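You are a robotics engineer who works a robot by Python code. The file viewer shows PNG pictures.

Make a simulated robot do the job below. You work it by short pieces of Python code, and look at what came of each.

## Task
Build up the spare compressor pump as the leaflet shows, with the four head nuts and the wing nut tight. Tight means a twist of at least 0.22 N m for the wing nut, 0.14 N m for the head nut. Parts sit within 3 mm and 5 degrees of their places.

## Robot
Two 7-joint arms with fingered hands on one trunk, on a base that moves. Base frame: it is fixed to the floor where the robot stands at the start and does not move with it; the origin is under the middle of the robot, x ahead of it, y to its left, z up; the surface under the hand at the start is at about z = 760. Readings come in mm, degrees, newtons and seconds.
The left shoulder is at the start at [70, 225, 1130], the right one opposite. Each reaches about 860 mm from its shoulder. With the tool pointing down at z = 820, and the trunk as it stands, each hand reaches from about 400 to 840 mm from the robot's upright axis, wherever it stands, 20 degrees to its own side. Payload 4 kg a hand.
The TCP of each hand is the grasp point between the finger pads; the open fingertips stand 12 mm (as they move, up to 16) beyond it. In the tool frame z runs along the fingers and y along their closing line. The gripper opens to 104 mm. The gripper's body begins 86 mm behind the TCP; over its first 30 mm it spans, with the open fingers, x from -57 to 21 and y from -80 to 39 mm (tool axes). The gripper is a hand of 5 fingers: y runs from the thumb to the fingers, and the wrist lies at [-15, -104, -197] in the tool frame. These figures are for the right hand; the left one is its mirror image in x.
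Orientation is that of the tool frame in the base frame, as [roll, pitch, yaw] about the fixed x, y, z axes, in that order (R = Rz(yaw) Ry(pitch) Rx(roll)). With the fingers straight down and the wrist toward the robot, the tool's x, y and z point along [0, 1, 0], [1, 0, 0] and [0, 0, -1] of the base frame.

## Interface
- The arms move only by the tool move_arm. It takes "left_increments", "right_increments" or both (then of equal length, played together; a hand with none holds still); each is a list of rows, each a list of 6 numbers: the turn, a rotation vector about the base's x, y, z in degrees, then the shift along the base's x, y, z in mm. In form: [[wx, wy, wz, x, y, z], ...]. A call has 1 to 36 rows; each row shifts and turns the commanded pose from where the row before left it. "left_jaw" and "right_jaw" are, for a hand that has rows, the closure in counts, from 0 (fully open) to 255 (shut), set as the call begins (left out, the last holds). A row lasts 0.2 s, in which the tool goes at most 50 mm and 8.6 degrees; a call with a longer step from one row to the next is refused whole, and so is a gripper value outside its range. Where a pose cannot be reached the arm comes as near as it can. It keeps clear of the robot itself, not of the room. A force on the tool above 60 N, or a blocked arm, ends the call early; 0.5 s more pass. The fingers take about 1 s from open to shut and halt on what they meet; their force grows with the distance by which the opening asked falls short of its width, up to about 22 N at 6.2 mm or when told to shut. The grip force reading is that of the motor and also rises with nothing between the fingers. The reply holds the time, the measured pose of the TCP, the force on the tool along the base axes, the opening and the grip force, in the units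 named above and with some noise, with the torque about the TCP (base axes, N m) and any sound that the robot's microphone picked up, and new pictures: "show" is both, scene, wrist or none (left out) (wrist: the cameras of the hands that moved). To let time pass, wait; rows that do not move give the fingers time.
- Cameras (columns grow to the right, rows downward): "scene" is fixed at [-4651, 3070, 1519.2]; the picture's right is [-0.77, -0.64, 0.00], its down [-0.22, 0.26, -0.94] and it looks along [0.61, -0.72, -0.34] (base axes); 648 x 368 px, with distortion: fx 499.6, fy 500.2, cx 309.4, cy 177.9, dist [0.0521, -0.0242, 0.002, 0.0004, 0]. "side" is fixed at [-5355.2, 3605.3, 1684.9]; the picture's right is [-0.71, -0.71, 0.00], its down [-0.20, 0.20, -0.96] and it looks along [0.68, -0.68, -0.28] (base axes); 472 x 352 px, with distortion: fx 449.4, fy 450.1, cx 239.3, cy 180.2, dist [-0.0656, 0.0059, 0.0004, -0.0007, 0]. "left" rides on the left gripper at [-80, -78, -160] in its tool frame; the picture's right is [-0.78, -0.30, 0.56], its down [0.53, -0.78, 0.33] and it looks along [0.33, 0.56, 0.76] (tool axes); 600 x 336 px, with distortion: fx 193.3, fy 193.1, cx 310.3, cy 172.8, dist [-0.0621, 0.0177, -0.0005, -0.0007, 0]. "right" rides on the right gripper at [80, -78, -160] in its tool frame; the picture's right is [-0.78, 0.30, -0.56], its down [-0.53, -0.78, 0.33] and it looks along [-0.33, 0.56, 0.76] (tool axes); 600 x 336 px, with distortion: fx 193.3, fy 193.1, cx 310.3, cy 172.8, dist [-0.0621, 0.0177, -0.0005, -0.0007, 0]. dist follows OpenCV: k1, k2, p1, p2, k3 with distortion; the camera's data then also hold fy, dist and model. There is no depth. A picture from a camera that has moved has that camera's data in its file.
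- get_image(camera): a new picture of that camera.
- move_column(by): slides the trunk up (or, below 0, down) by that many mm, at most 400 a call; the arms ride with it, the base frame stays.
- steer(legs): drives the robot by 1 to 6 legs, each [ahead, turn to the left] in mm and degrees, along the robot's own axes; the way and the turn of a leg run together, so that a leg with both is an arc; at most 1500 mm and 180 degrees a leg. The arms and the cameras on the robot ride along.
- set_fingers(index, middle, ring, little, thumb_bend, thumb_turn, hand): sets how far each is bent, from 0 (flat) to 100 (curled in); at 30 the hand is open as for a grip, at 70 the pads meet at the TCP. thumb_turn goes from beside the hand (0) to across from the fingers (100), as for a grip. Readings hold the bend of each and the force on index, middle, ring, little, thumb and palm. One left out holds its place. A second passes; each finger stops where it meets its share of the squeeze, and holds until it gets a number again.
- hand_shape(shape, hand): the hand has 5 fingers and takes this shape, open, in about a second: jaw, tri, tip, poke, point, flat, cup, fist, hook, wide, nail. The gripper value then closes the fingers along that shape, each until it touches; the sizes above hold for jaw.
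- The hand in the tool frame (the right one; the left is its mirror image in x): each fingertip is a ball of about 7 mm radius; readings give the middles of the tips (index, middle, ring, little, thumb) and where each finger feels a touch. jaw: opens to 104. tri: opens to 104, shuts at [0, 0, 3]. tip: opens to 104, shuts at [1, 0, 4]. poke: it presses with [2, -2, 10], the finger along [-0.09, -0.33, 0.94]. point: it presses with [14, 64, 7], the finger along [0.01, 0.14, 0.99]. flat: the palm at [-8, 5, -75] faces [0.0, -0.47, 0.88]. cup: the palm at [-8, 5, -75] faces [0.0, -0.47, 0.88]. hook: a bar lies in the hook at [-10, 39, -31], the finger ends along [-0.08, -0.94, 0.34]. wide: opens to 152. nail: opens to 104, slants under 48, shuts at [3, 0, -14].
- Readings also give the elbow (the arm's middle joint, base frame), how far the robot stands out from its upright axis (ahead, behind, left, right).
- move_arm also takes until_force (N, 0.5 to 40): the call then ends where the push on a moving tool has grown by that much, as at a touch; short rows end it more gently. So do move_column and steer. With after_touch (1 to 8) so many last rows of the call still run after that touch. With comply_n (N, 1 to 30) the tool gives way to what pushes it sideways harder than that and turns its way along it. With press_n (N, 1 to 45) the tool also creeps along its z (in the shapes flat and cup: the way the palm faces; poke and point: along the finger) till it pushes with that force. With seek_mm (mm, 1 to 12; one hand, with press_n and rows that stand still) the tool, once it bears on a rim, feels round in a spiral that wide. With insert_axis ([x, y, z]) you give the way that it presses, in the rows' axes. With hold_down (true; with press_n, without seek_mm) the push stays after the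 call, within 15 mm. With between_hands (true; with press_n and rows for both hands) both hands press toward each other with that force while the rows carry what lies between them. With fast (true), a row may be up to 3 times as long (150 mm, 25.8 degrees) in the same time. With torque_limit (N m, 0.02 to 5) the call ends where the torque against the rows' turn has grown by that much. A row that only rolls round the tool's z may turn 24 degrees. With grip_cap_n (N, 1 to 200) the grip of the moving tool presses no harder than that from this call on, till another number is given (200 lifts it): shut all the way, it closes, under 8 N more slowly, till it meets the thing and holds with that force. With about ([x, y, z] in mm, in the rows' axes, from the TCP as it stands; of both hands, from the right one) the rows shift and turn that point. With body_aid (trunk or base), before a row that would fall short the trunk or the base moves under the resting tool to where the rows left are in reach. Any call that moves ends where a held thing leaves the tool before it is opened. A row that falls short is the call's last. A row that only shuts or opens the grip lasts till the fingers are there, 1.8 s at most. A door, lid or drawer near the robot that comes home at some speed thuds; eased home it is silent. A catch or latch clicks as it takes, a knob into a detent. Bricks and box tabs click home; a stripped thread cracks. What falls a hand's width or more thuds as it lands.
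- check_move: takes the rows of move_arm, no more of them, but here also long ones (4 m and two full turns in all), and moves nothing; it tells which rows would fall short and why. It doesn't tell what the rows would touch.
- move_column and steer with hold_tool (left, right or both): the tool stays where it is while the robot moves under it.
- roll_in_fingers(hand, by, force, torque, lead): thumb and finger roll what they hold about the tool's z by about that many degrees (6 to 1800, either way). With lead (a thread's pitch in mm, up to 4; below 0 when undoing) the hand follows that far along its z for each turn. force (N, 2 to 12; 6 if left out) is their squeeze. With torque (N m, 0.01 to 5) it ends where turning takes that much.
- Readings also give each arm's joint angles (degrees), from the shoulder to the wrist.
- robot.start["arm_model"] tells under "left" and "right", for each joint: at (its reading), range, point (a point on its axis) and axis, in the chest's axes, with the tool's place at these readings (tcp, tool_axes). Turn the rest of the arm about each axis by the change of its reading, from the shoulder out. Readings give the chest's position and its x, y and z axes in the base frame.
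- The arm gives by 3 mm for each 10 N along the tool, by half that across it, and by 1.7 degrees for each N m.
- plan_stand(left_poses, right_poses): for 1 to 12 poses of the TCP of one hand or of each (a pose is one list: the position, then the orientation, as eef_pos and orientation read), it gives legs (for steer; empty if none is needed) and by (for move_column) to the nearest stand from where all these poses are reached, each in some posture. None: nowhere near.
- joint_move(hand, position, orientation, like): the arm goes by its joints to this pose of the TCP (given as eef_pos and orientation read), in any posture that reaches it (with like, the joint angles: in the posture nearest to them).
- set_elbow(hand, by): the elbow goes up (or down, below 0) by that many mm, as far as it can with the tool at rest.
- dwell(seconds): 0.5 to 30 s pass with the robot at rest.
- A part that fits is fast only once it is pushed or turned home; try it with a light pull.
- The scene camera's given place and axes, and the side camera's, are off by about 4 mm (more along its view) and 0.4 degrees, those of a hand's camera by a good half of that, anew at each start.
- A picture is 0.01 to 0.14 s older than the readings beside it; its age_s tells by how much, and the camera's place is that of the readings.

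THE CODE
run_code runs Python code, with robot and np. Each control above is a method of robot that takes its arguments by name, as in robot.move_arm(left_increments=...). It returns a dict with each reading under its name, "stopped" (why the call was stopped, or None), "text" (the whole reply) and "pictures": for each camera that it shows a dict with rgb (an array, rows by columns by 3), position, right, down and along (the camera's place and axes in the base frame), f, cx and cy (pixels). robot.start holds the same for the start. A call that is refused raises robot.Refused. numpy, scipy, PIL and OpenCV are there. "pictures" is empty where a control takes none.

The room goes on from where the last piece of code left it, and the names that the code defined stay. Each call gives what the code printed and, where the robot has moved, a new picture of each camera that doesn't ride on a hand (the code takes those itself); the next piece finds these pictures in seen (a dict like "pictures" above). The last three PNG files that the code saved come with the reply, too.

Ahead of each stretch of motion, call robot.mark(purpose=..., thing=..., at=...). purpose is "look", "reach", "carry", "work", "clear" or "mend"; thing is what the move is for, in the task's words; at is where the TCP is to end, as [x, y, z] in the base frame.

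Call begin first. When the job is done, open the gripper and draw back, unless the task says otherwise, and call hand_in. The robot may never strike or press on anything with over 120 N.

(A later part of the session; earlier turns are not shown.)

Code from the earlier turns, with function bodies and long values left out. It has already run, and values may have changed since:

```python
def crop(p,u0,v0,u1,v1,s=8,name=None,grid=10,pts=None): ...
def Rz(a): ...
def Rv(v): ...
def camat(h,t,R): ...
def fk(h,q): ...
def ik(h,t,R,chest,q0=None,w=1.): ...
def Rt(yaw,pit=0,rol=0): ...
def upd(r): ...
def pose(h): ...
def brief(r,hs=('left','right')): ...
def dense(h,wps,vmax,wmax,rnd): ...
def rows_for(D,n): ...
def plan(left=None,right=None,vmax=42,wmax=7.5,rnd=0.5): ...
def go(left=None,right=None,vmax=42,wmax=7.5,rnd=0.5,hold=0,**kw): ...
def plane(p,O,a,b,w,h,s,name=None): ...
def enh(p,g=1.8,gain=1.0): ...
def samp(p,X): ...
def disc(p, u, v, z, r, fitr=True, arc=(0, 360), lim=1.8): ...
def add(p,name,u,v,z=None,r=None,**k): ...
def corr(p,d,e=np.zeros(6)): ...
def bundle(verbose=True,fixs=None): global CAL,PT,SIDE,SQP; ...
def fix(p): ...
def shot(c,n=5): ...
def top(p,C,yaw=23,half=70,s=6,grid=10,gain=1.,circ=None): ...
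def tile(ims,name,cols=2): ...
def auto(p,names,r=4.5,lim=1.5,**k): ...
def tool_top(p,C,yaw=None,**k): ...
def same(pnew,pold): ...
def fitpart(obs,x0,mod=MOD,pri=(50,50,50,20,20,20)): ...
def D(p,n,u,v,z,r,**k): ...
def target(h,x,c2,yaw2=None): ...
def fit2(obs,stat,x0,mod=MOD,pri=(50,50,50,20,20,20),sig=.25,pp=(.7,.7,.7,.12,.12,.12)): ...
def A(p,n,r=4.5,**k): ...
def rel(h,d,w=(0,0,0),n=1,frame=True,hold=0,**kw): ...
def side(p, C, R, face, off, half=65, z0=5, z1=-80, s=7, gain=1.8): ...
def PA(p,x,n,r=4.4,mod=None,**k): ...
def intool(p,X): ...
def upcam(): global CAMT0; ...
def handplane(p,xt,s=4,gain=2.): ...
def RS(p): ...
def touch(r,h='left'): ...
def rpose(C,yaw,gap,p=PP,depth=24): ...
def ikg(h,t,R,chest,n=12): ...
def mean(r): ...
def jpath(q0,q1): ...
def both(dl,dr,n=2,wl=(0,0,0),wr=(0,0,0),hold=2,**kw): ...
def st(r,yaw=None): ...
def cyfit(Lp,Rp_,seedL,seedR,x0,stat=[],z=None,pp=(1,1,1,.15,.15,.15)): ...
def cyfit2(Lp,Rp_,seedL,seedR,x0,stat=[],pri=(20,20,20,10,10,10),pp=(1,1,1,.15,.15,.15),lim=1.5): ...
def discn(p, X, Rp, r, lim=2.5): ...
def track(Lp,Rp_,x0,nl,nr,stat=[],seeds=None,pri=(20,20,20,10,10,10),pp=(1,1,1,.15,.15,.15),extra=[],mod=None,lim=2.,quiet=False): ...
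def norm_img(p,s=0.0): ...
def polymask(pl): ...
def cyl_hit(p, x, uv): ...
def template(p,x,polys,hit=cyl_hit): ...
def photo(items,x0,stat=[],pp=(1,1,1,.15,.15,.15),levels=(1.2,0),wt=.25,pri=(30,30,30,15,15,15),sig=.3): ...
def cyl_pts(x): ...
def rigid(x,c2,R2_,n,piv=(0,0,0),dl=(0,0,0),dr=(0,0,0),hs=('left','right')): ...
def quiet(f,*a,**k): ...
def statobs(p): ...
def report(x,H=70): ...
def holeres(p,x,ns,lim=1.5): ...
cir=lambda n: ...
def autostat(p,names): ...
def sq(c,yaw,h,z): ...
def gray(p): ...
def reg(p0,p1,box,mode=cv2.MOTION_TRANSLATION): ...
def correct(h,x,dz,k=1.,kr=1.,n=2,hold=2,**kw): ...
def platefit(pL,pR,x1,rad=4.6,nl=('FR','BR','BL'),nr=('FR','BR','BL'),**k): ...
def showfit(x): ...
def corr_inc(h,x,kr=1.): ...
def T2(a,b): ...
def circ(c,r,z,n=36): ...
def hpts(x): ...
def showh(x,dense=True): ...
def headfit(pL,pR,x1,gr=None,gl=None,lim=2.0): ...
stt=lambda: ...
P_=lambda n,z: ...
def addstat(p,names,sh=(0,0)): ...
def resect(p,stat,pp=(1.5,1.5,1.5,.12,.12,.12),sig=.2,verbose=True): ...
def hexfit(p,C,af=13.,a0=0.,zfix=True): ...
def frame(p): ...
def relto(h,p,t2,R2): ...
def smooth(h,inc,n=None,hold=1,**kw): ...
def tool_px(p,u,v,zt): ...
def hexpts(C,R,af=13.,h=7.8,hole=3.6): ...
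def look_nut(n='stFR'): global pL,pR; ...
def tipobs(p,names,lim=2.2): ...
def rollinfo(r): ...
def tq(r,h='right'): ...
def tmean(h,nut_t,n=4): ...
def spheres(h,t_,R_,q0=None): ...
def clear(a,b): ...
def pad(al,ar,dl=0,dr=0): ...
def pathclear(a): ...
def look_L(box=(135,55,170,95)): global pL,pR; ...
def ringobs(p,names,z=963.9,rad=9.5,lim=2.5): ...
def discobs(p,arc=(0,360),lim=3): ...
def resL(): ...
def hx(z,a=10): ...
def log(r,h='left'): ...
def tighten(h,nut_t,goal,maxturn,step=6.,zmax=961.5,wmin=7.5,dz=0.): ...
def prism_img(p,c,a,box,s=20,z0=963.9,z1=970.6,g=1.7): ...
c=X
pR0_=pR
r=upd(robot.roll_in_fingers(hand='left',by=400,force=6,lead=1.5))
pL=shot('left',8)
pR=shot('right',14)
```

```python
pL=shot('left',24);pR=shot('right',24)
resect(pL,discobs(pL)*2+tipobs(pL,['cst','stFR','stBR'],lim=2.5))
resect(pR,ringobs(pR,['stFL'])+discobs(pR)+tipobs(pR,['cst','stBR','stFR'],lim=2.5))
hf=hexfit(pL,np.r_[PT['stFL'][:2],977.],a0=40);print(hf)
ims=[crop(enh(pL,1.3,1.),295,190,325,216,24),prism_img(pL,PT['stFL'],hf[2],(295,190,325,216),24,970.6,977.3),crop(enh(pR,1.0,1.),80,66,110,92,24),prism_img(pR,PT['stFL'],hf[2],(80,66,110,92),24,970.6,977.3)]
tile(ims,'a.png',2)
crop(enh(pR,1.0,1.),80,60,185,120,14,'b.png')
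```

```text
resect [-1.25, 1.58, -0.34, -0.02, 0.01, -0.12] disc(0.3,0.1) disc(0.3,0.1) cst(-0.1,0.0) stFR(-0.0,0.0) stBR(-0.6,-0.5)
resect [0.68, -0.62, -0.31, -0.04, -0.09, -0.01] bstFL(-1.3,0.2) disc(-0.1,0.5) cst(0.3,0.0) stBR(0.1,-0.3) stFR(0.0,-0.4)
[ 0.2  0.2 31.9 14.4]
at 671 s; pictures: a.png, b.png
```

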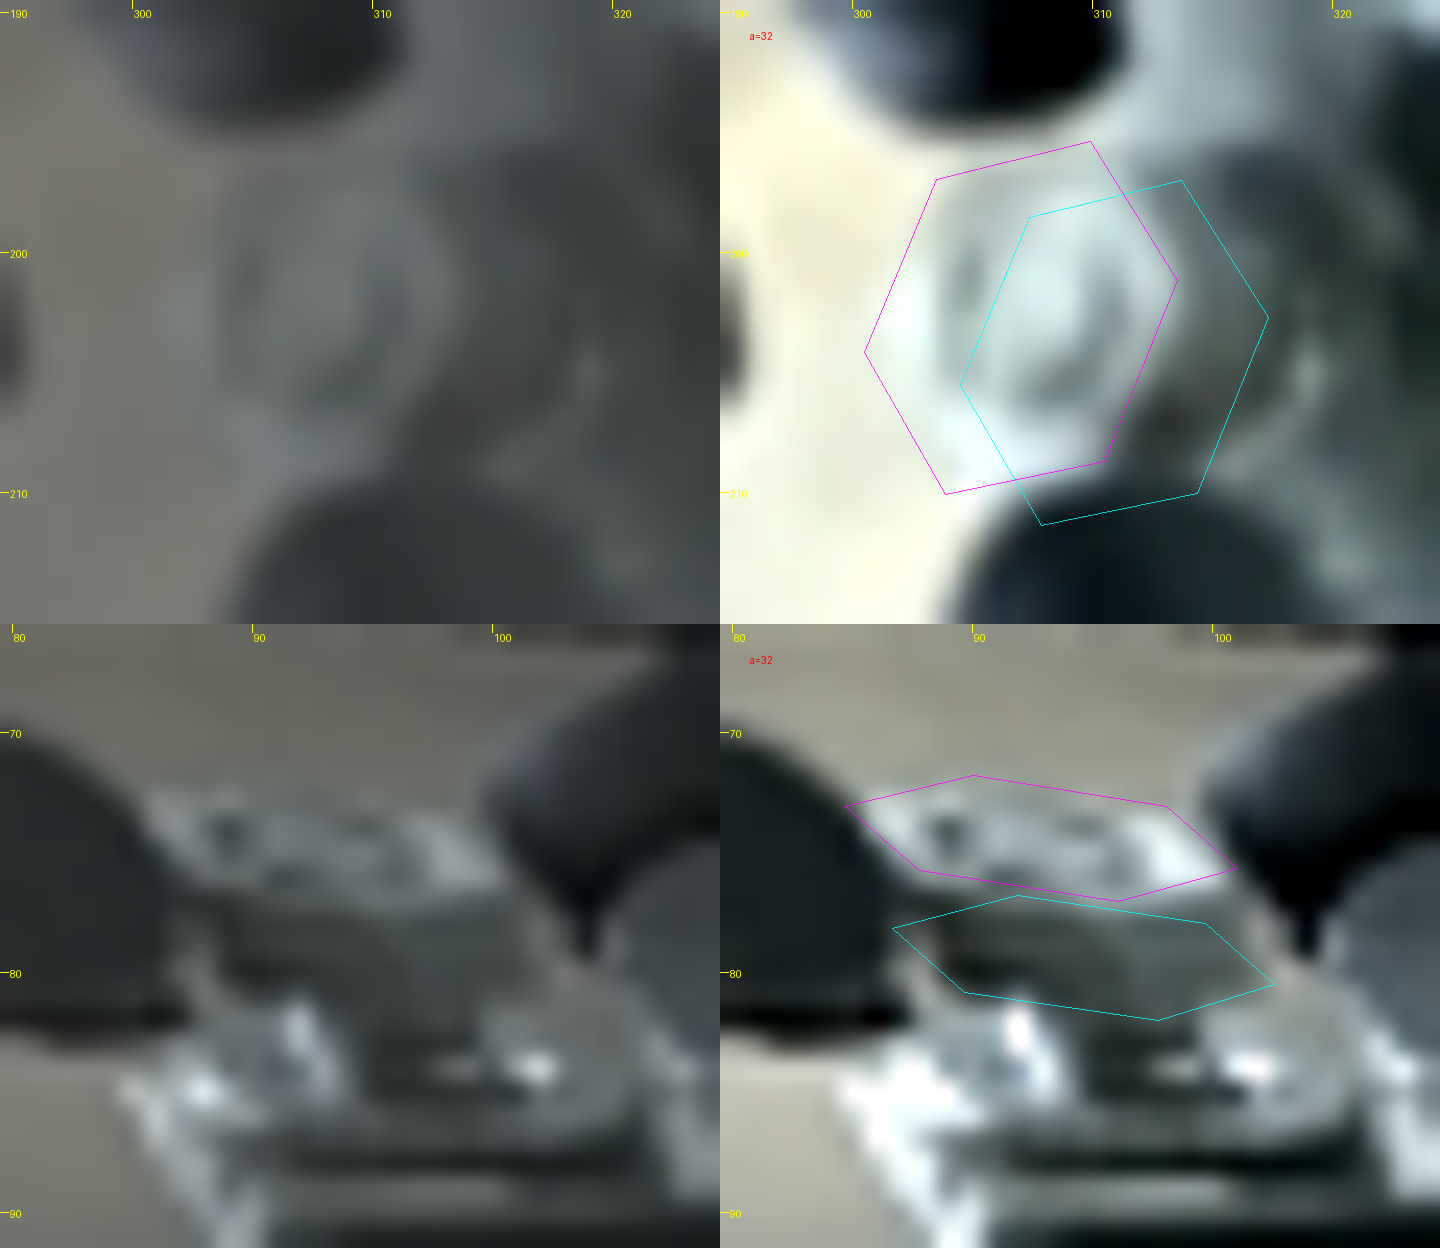

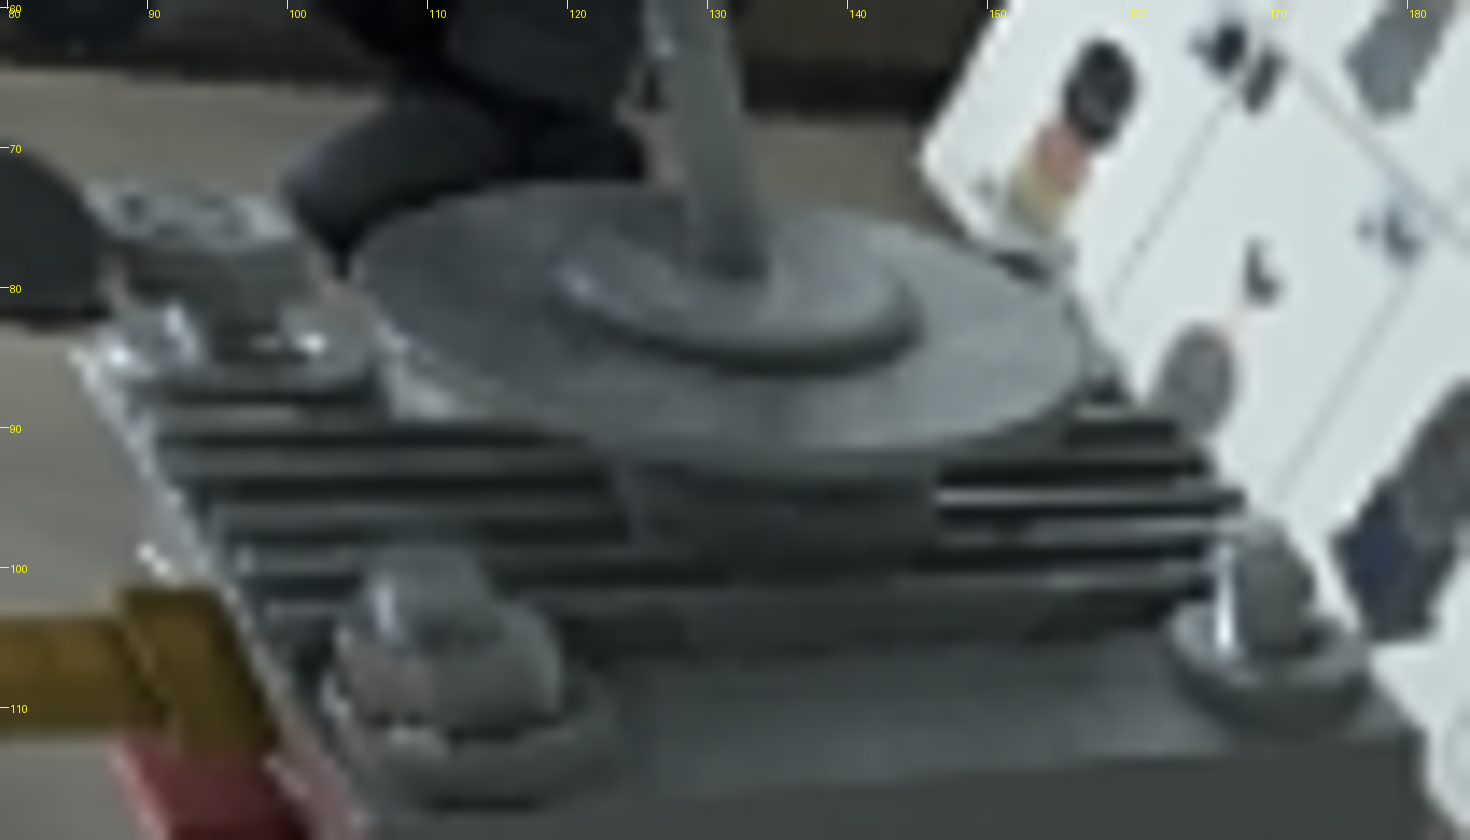

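```python
robot.mark(purpose='mend',thing='head nut',at=[566,122,965.5])
r=upd(robot.move_arm(left_increments=[[0,0,0,0,0,1.3]]+[[0]*6]*3,left_jaw=255,grip_cap_n=6));log(r)
r=upd(robot.move_arm(left_increments=[[0,0,0,0,0,0.8]]*2+[[0]*6]*3));log(r)
pL=shot('left',14);pR=shot('right',14)
resect(pL,discobs(pL)*2+tipobs(pL,['cst','stFR','stBR'],lim=2.5))
resect(pR,discobs(pR)+tipobs(pR,['cst','stBR','stFR'],lim=2.5))
hf=hexfit(pL,np.r_[PT['stFL'][:2],977.],a0=40);print(hf)
ims=[crop(enh(pL,1.3,1.),295,190,325,216,24),prism_img(pL,PT['stFL'],hf[2],(295,190,325,216),24,970.6,977.3),crop(enh(pR,1.0,1.),80,66,110,92,24),prism_img(pR,PT['stFL'],hf[2],(80,66,110,92),24,970.6,977.3)]
tile(ims,'a.png',2)
```

```text
t672.5 [565.8, 121.8, 964.8] yaw50.0 F [0.8, 1.26, -0.31] T [-0.01, -0.01, -0.03] w 11.2 g 6.2 ff 4.8 2.6 tips [-3.3, 13.6, -13.7] [-2.4, -11.8, -16.3] touch [-2.2, 6.8, -10.0] [-3.2, -6.8, -13.0] 
t673.6 [565.2, 121.3, 966.0] yaw50.0 F [1.61, 1.71, -0.63] T [-0.05, 0.03, 0.01] w 9.3 g 5.7 ff 5.8 3.2 tips [-3.2, 12.1, -12.8] [-2.4, -11.8, -16.3] touch [-2.0, 7.1, -9.1] [-2.8, -8.3, -9.5] 
resect [0.61, 0.5, -0.17, 0.04, 0.06, -0.1] disc(0.2,-0.2) disc(0.2,-0.2) cst(-0.2,0.3) stFR(0.0,0.1) stBR(-0.3,-0.0)
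resect [-0.41, -1.18, 0.62, -0.04, -0.03, 0.03] disc(-0.4,0.7) cst(0.2,0.1) stBR(0.1,-0.2) stFR(-0.0,-0.3)
[-0.1 -0.1 25.8 12.7]
at 674 s; pictures: scene, side, a.png
```

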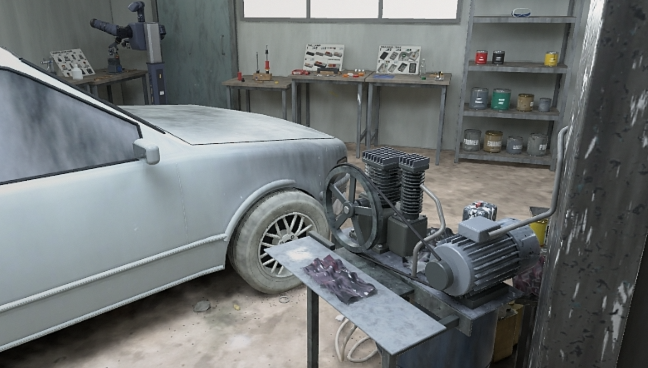

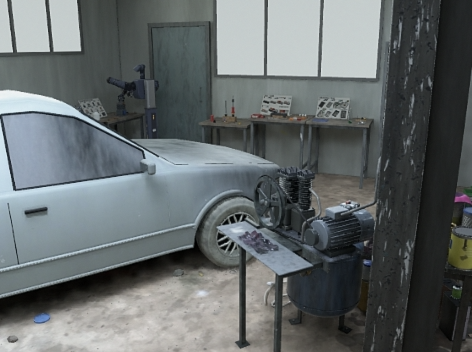

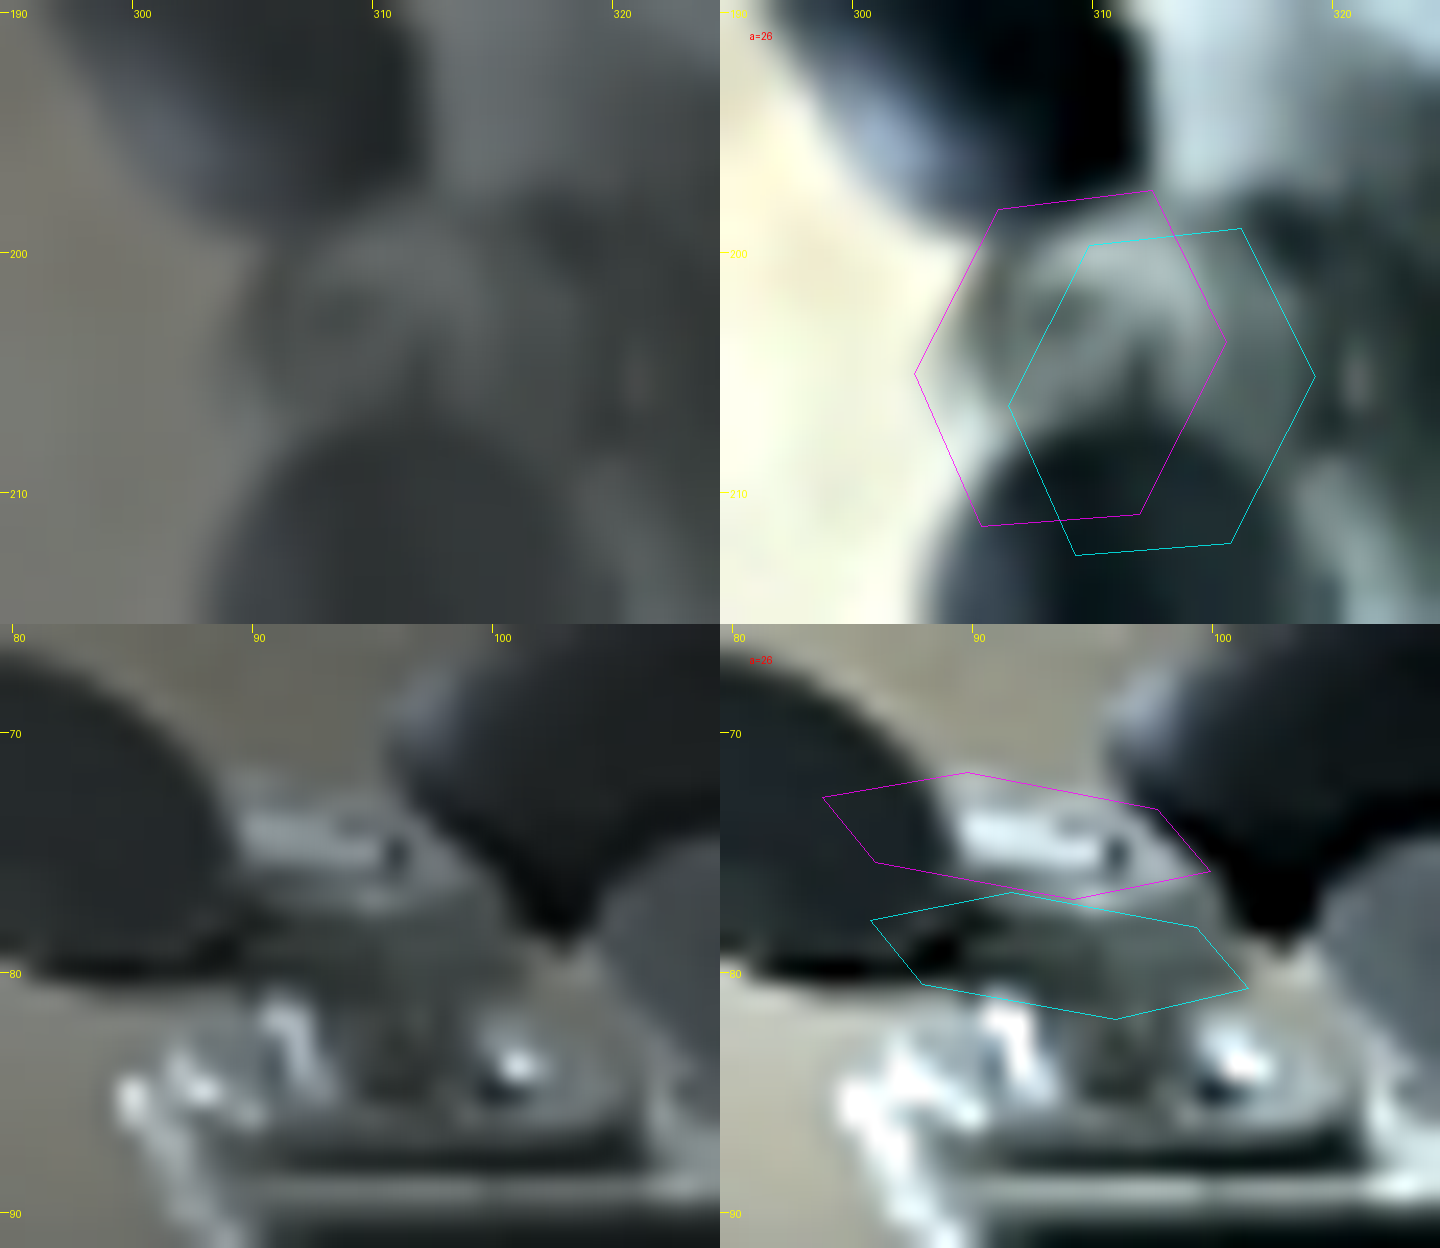

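```python
robot.mark(purpose='work',thing='head nut',at=[566,122,959])
d=pose('left')[1]@np.array([0,0.7,0]);d[2]=-1.6
r=upd(robot.move_arm(left_increments=[np.r_[0,0,0,d].round(3).tolist()]+[[0]*6]*3,press_n=2.5));log(r)
r=upd(robot.roll_in_fingers(hand='left',by=470,force=6,lead=1.4));rollinfo(r);log(r)
def lookFL(zt=977.3):
    global pL,pR
    pL=shot('left',14);pR=shot('right',14)
    resect(pL,discobs(pL)*2+tipobs(pL,['cst','stFR','stBR'],lim=2.5))
    resect(pR,discobs(pR)+tipobs(pR,['cst','stBR','stFR'],lim=2.5));print(intool(pL,PT['stFL'])[:2])
    hf=hexfit(pL,np.r_[PT['stFL'][:2],zt],a0=40);print(hf)
    ims=[crop(enh(pL,1.3,1.),295,190,325,216,24),prism_img(pL,PT['stFL'],hf[2],(295,190,325,216),24,zt-6.7,zt),crop(enh(pR,1.0,1.),80,66,110,92,24),prism_img(pR,PT['stFL'],hf[2],(80,66,110,92),24,zt-6.7,zt)]
    tile(ims,'a.png',2)
lookFL()
```

```text
t674.6 [567.4, 122.5, 965.1] yaw50.0 F [0.24, 1.7, 3.75] T [-0.02, 0.02, 0.05] w 9.8 g 6.0 ff 6.3 6.4 tips [-3.2, 12.1, -12.8] [-2.4, -11.8, -16.3] touch [-0.5, 7.2, -9.0] [-3.0, -8.3, -9.5] 
time: 704.9
fingers rolled: 471.0
strokes: 15
t704.9 [565.9, 122.0, 962.3] yaw50.0 F [-0.7, 0.0, -0.6] T [0.0, -0.01, -0.01] w 17.9 g 0.2 ff 0.0 0.1 tips [-3.0, 16.9, -13.3] [-2.5, -15.5, -15.4] touch None None 
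resect [-0.67, 1.3, -0.46, 0.03, 0.02, -0.09] disc(0.3,-0.0) disc(0.3,-0.0) cst(-0.1,0.1) stFR(-0.1,0.2) stBR(-0.5,-0.5)
resect [-0.14, -0.76, -0.17, -0.08, -0.03, 0.06] disc(-0.2,0.6) cst(0.4,0.1) stBR(0.2,-0.2) stFR(-0.4,-0.3)
(array([ -1.6,  -0.9, -15.3]), array([567.3, 122.1, 962.1]))
[-0.1 -0.5 55.4 12.7]
at 705 s; pictures: scene, side, a.png
```

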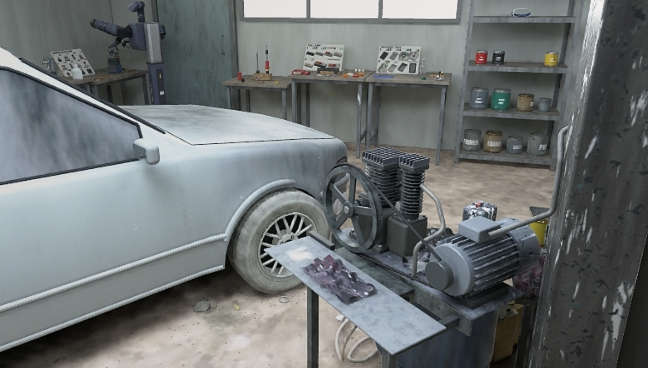

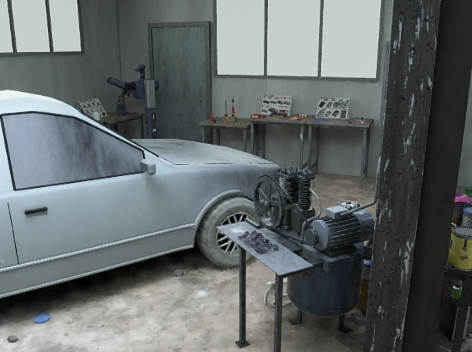

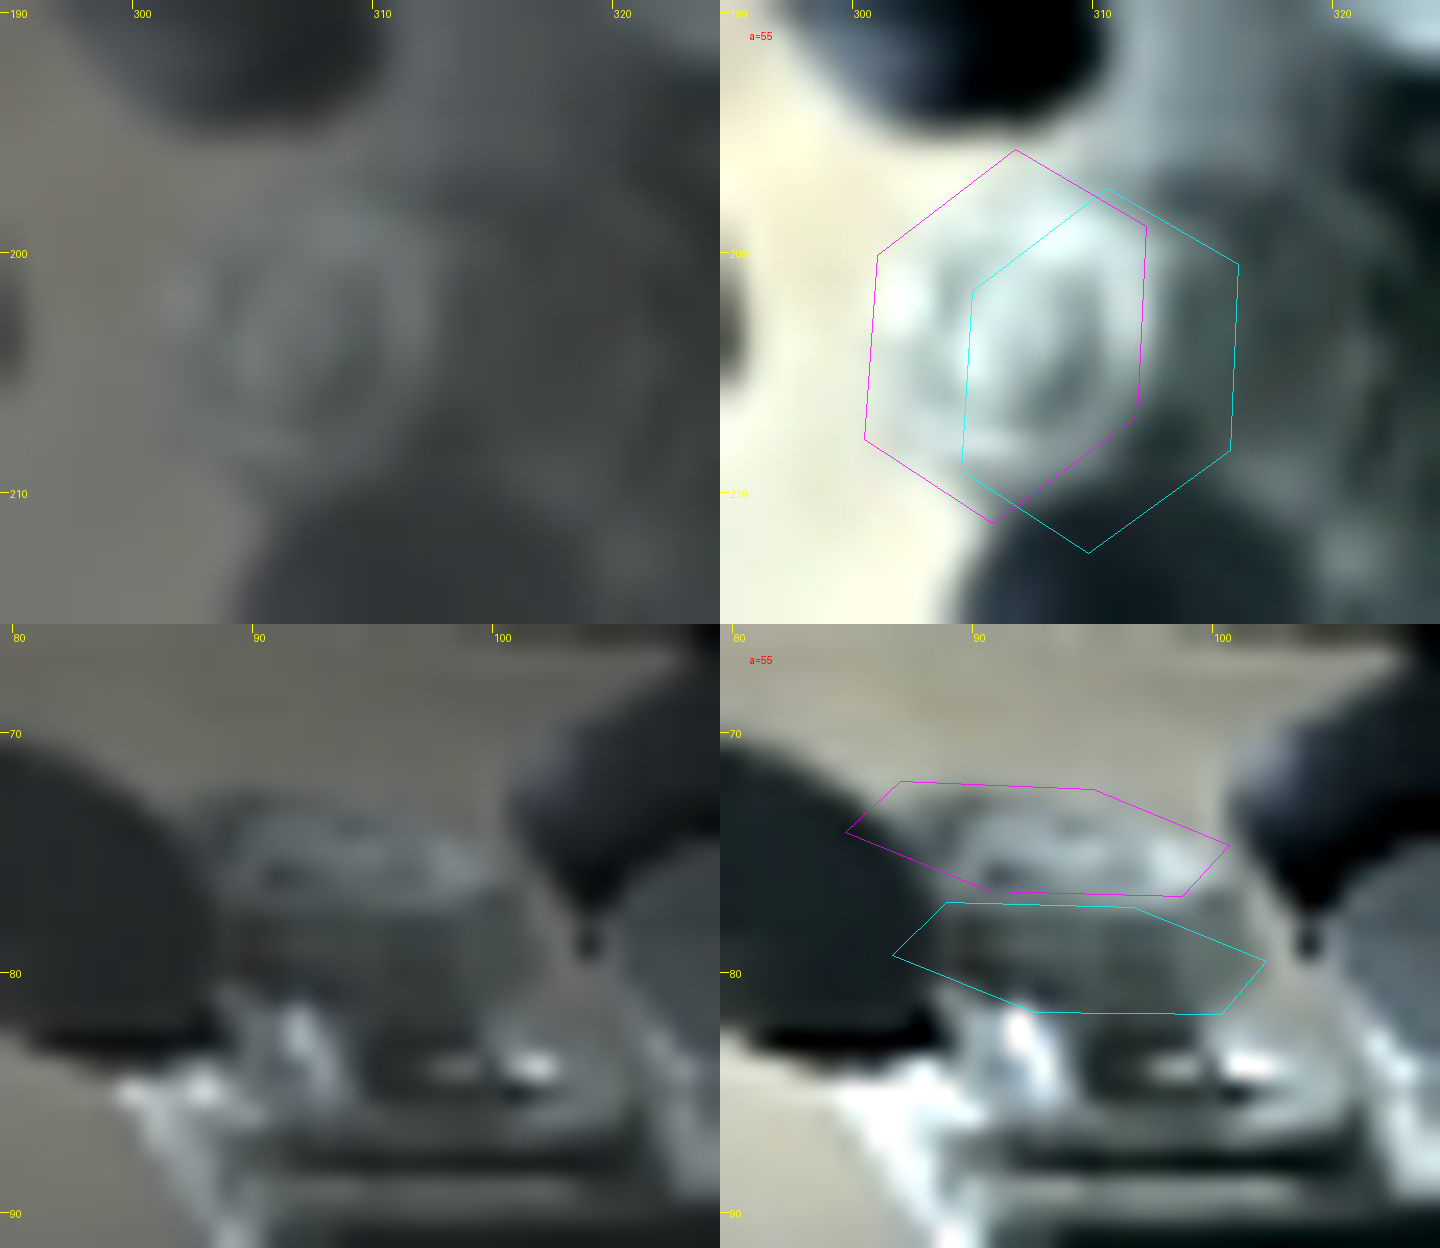

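```python
robot.mark(purpose='mend',thing='head nut',at=[566,122,964.5])
d=pose('left')[1]@np.array([0.9,0,0]);d[2]=2.3
r=upd(robot.move_arm(left_increments=[np.r_[0,0,0,d].round(3).tolist()]+[[0]*6]));log(r)
ims=[]
for i in range(3):
    r=upd(robot.roll_in_fingers(hand='left',by=20,force=6));rollinfo(r);log(r)
    pL=shot('left',16)
    resect(pL,discobs(pL)*2+tipobs(pL,['cst','stFR','stBR'],lim=2.5),verbose=False)
    hf=hexfit(pL,np.r_[PT['stFL'][:2],977.],a0=40);print(hf,intool(pL,PT['stFL'])[0])
    ims.append(prism_img(pL,PT['stFL'],None,(295,190,325,216),18));ims.append(prism_img(pL,PT['stFL'],hf[2],(295,190,325,216),18,970.6,977.3))
tile(ims[0::2]+ims[1::2],'a.png',3)
```

```text
t705.5 [566.0, 123.2, 964.0] yaw50.0 F [0.7, 0.0, 1.1] T [0.01, 0.0, -0.01] w 18.7 g 0.1 ff 0.0 0.0 tips [-3.0, 16.9, -13.3] [-2.5, -17.2, -14.4] touch None None 
time: 712.4
fingers rolled: 17.0
strokes: 2
t712.4 [565.8, 123.0, 963.7] yaw50.0 F [0.75, 0.96, 0.53] T [0.03, 0.01, -0.01] w 17.1 g 0.1 ff 0.1 0.1 tips [-4.4, 16.6, -12.3] [-2.3, -16.7, -16.6] touch None None 
[-0.3 -0.1 36.6 13.1] [ -2.7  -1.2 -14.2]
time: 721.4
fingers rolled: 20.0
strokes: 3
t721.4 [565.8, 123.0, 963.7] yaw50.0 F [0.73, 1.04, 0.19] T [0.05, 0.01, -0.01] w 15.9 g 0.0 ff 0.0 0.0 tips [-2.7, 16.6, -13.2] [-3.2, -14.9, -15.8] touch None None 
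[ 0.7  0.4 36.2 13.7] [ -2.7  -1.2 -14. ]
time: 728.3
fingers rolled: 17.0
strokes: 2
t728.3 [565.8, 122.9, 963.7] yaw50.0 F [0.55, 1.11, 0.52] T [0.02, -0.03, 0.02] w 17.5 g 0.0 ff 0.0 0.0 tips [-5.0, 15.2, -13.2] [-2.1, -16.4, -16.1] touch None None 
[ 0.2 -0.2 32.5 13. ] [ -2.6  -1.3 -14.2]
at 728 s; pictures: scene, side, a.png
```

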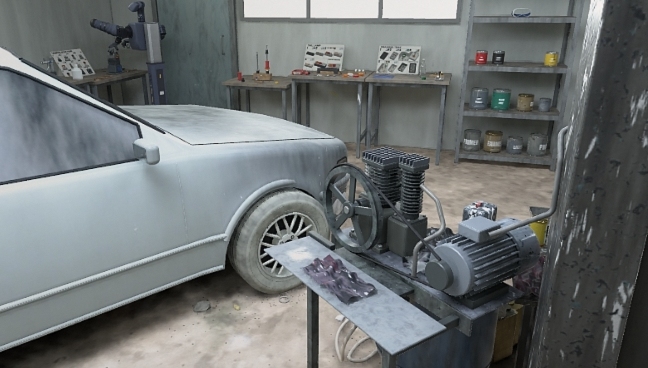

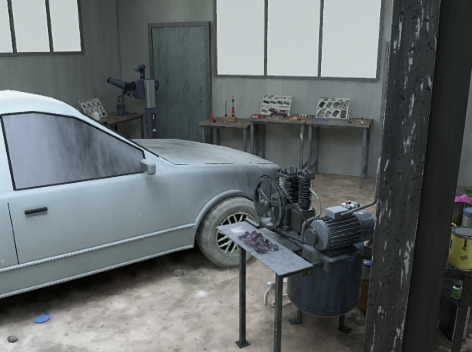

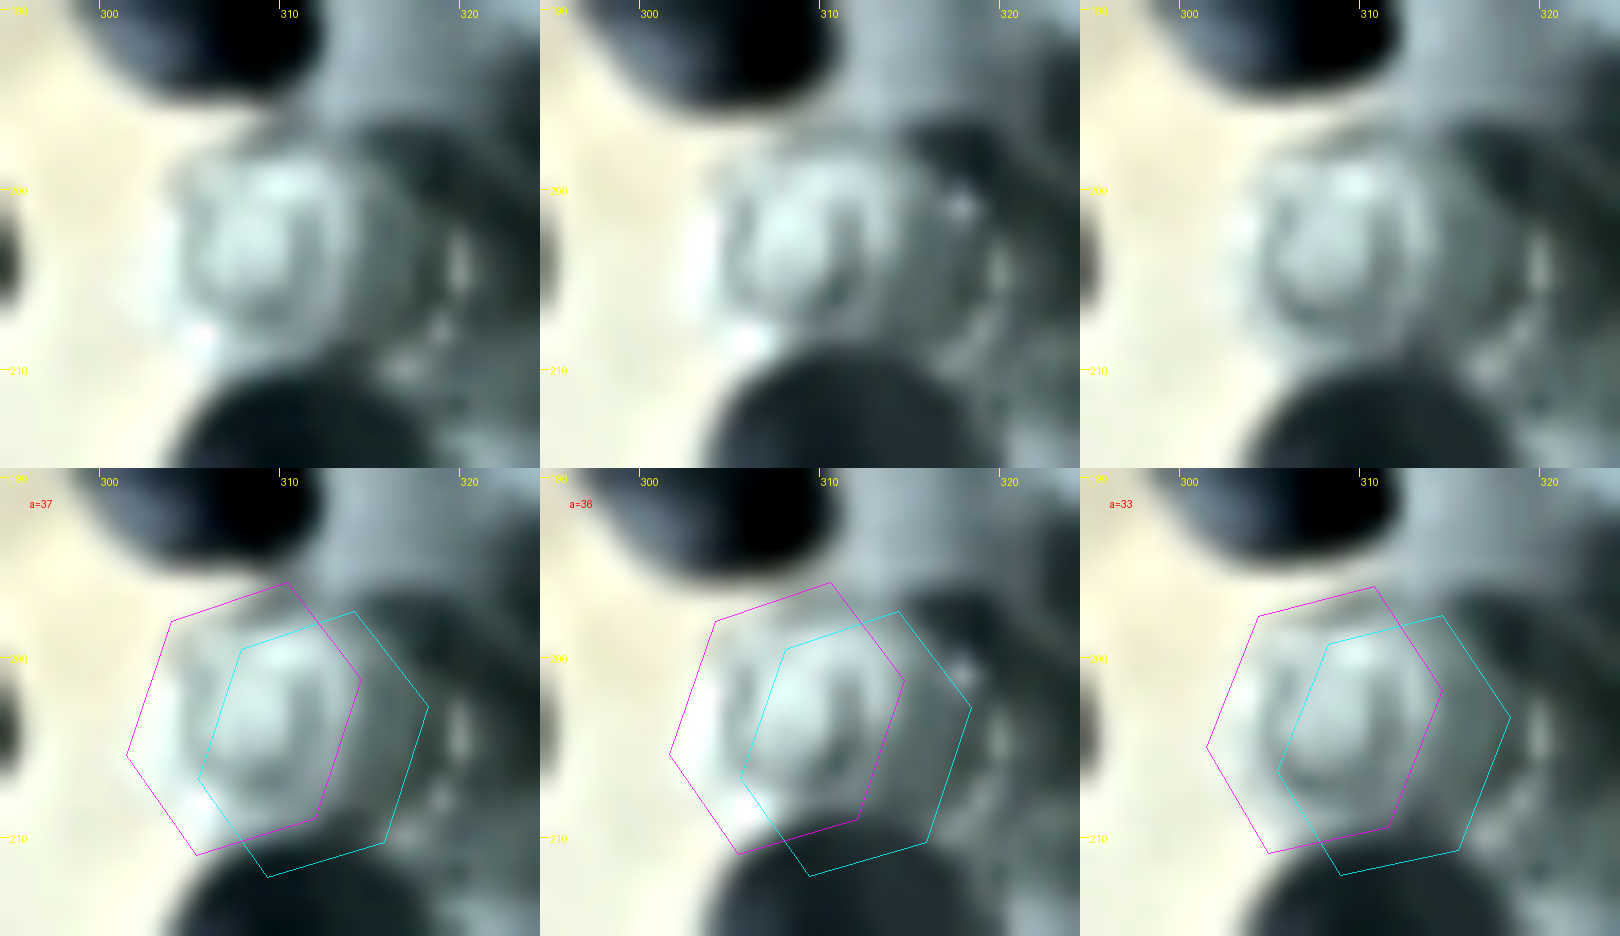

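```python
def angFL(zt=977.):
    global pL
    pL=shot('left',16)
    resect(pL,discobs(pL)*2+tipobs(pL,['cst','stFR','stBR'],lim=3),verbose=False)
    hf=hexfit(pL,np.r_[PT['stFL'][:2],zt],a0=40);print('hex',hf,'stud in tool',intool(pL,PT['stFL'])[0]);return hf
nutT=np.array([-2.7,-0.6,-10.])
R=pose('left')[1];ab=(R@nutT).round(2).tolist()
d=R@np.array([0,-0.6,0]);d[2]=1.0
r=smooth('left',np.r_[0,0,19.,d],n=4,hold=0,about=ab)
r=upd(robot.move_arm(left_increments=[[0]*6]*3,left_jaw=255,grip_cap_n=6));log(r)
R=pose('left')[1];ab=(R@nutT).round(2).tolist()
r=upd(robot.move_arm(left_increments=[[0]*6]*2+[[0,0,-4.,0,0,0]]*8+[[0]*6]*2,press_n=3,about=ab));log(r)
hf=angFL();pR=shot('right',14)
resect(pR,discobs(pR)+tipobs(pR,['cst','stBR','stFR'],lim=2.5))
tile([prism_img(pL,PT['stFL'],None,(295,190,325,216),24),prism_img(pL,PT['stFL'],hf[2],(295,190,325,216),24,970.6,977.3),crop(enh(pR,1.0,1.),80,66,110,92,24),prism_img(pR,PT['stFL'],hf[2],(80,66,110,92),24,970.6,977.3)],'a.png',2)
```

```text
t 729.5 stopped None
  left [566.1, 121.5, 966.1] [-179.9, 0.2, 159.1] F [-0.2, 0.3, 1.1] T [-0.02, 0.01, 0.0] w 18.3 g 0.1 ff [0.1, 0.1, 0.1, 0.1, 0.0, 0.0]
t731.0 [565.9, 122.6, 965.4] yaw69.0 F [0.29, 1.09, 0.3] T [-0.02, -0.01, 0.0] w 10.1 g 5.5 ff 5.2 3.5 tips [-2.6, 11.6, -13.6] [-3.0, -13.4, -15.6] touch [-3.6, 7.8, -10.1] [-2.2, -7.7, -12.2] 
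t733.5 [566.8, 122.2, 960.6] yaw37.0 F [2.13, 2.48, 2.88] T [-0.05, 0.04, 0.03] w 9.9 g 5.9 ff 6.3 3.2 tips [-2.6, 10.5, -14.4] [-3.5, -12.1, -16.6] touch [-3.5, 7.2, -14.1] [-3.5, -5.6, -15.1] 
hex [ 1.  -0.6 13.3 11.1] stud in tool [ -2.6  -1.1 -15.7]
resect [-0.32, -1.03, -0.04, -0.09, -0.01, 0.08] disc(0.0,0.7) cst(0.3,0.1) stBR(0.0,-0.2) stFR(-0.6,-0.3)
at 734 s; pictures: scene, side, a.png
```

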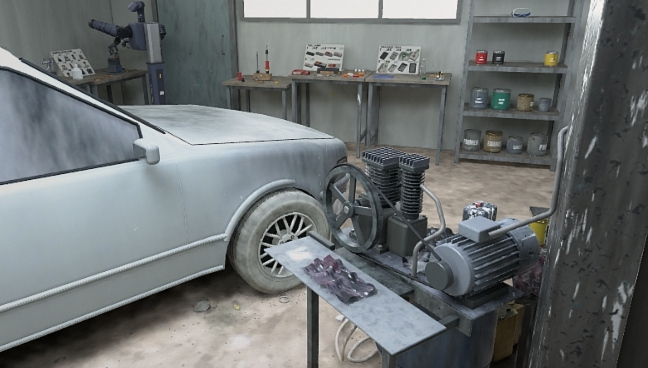

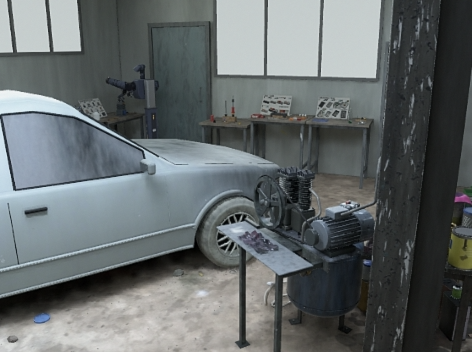

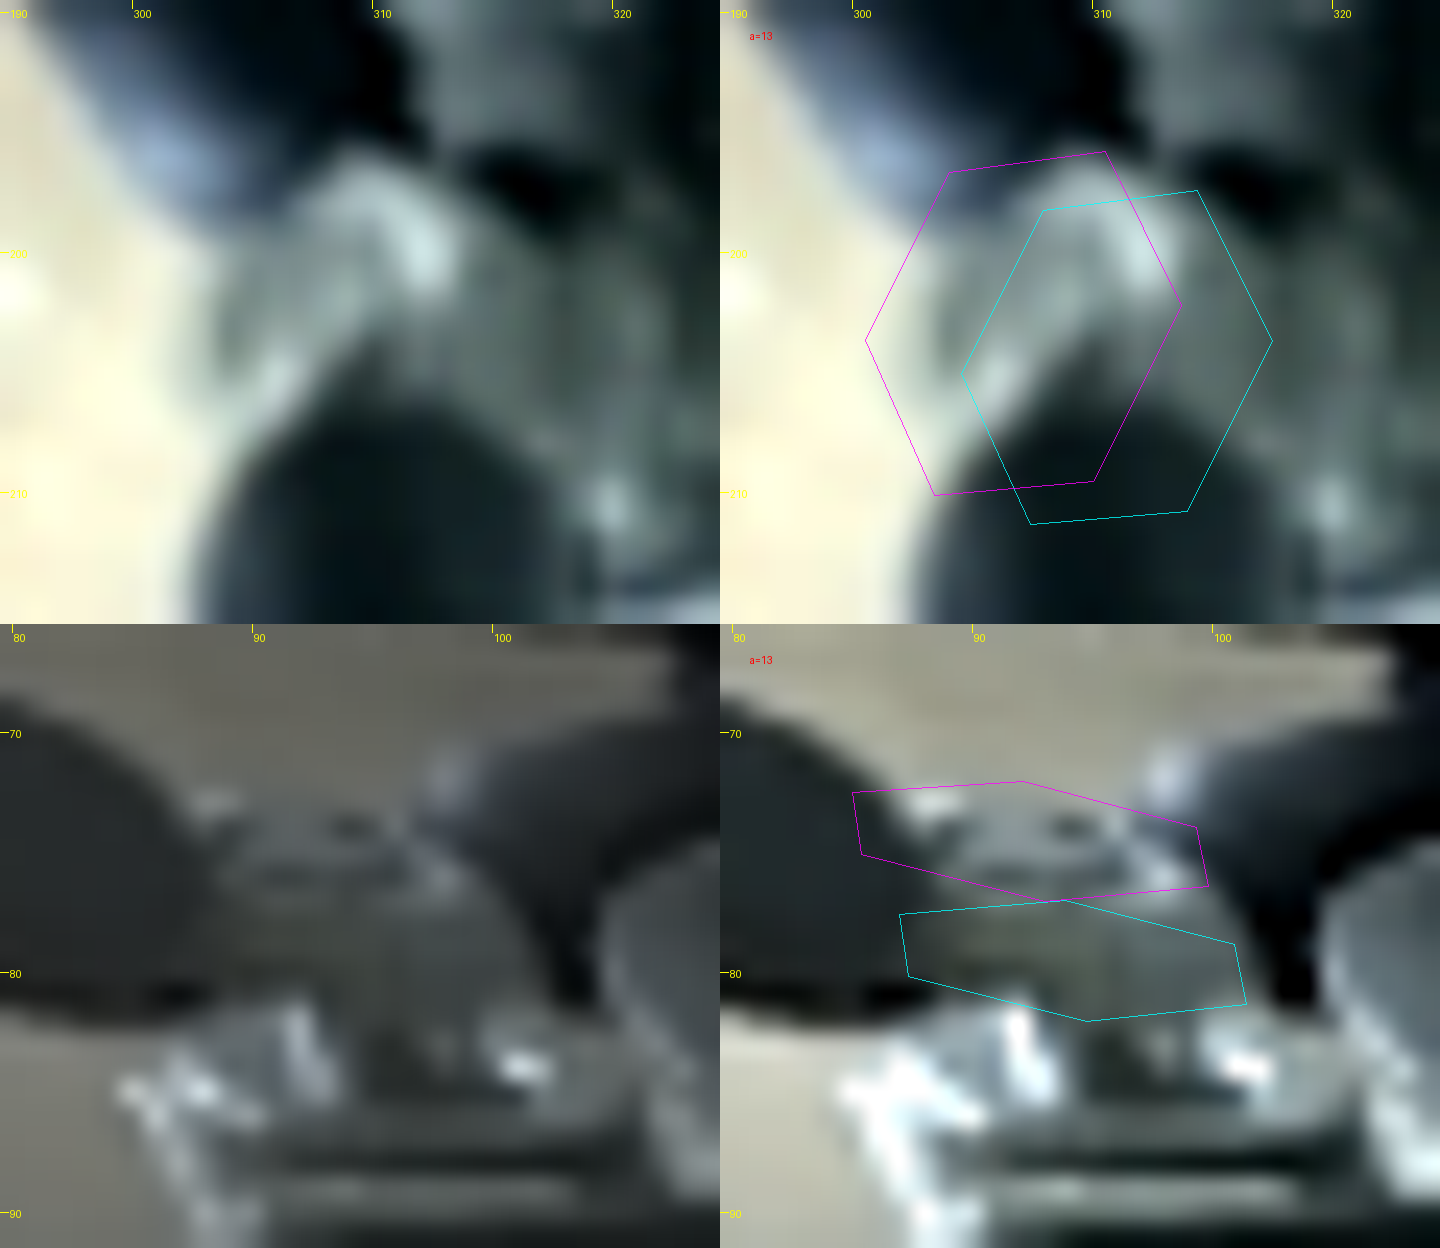

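```python
nutT=np.array([-2.8,-0.6,-14.])
R=pose('left')[1];ab=(R@nutT).round(2).tolist()
r=upd(robot.move_arm(left_increments=[[0]*6]+[[0,0,6.,0,0,0.7]]*3+[[0]*6],left_jaw=208,grip_cap_n=200,about=ab));log(r)
hf=angFL();i1=prism_img(pL,PT['stFL'],hf[2],(295,190,325,216),24,970.6,977.3)
for j in (226,238):
    r=upd(robot.move_arm(left_increments=[[0]*6]*2,left_jaw=j));log(r)
hf=angFL();i2=prism_img(pL,PT['stFL'],None,(295,190,325,216),24,970.6,977.3)
R=pose('left')[1];ab=(R@nutT).round(2).tolist()
for i in range(3):
    r=upd(robot.move_arm(left_increments=[[0,0,-3.,0,0,0]]*2+[[0]*6]*2,about=ab));log(r)
    if r['left_torque'][2]>0.12: break
hf=angFL();i3=prism_img(pL,PT['stFL'],None,(295,190,325,216),24,970.6,977.3)
pR=shot('right',14)
tile([i1,i2,i3,crop(enh(pR,1.2,1.),80,66,110,92,24)],'a.png',2)
```

```text
t735.4 [565.7, 121.1, 963.3] yaw55.1 F [-1.1, -0.1, 0.3] T [-0.01, 0.0, -0.02] w 19.1 g 0.0 ff 0.1 0.1 tips [-3.2, 15.8, -13.4] [-2.9, -17.5, -15.7] touch None None 
hex [ 0.5  0.2 30.1 13. ] stud in tool [ -3.   -1.2 -14.2]
t736.7 [564.7, 122.9, 965.1] yaw55.0 F [-0.06, 0.58, 0.39] T [0.02, -0.02, -0.05] w 11.6 g 3.7 ff 4.1 3.6 tips [-3.2, 12.9, -13.9] [-3.0, -12.5, -16.3] touch [-3.4, 8.2, -10.7] [-3.0, -7.4, -12.3] 
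t737.7 [564.8, 122.7, 965.0] yaw55.0 F [-0.15, 0.61, 2.64] T [0.02, -0.1, 0.02] w 10.7 g 14.0 ff 12.7 12.0 tips [-2.6, 12.2, -13.8] [-3.0, -11.7, -15.9] touch [-1.3, 7.8, -9.0] [-5.2, -6.6, -9.9] 
hex [ 1.  -0.5 11.4 11.2] stud in tool [ -3.3  -1.3 -14. ]
t738.7 [564.5, 123.3, 965.1] yaw49.2 F [-0.79, 2.0, 1.96] T [0.01, -0.03, 0.0] w 10.4 g 13.0 ff 10.6 9.4 tips [-2.6, 12.2, -13.8] [-3.0, -11.7, -15.9] touch [-2.2, 7.0, -8.8] [-3.8, -7.0, -10.6] 
t739.8 [565.2, 123.6, 965.0] yaw43.1 F [-0.86, 1.77, 2.54] T [-0.01, -0.02, 0.0] w 10.3 g 11.9 ff 10.2 8.9 tips [-2.6, 12.2, -13.8] [-3.0, -11.7, -15.9] touch [-1.9, 7.3, -8.9] [-5.3, -6.2, -11.5] 
t740.7 [565.6, 123.7, 964.9] yaw37.0 F [0.52, 2.1, 3.1] T [-0.06, 0.0, 0.03] w 10.3 g 11.6 ff 9.9 8.7 tips [-4.2, 12.3, -13.7] [-3.0, -11.7, -15.9] touch [-0.6, 7.1, -9.4] [-3.3, -5.7, -11.8] 
hex [-0.1 -0.1 28.2 12.7] stud in tool [ -3.2  -0.6 -12.9]
at 741 s; pictures: scene, side, a.png
```

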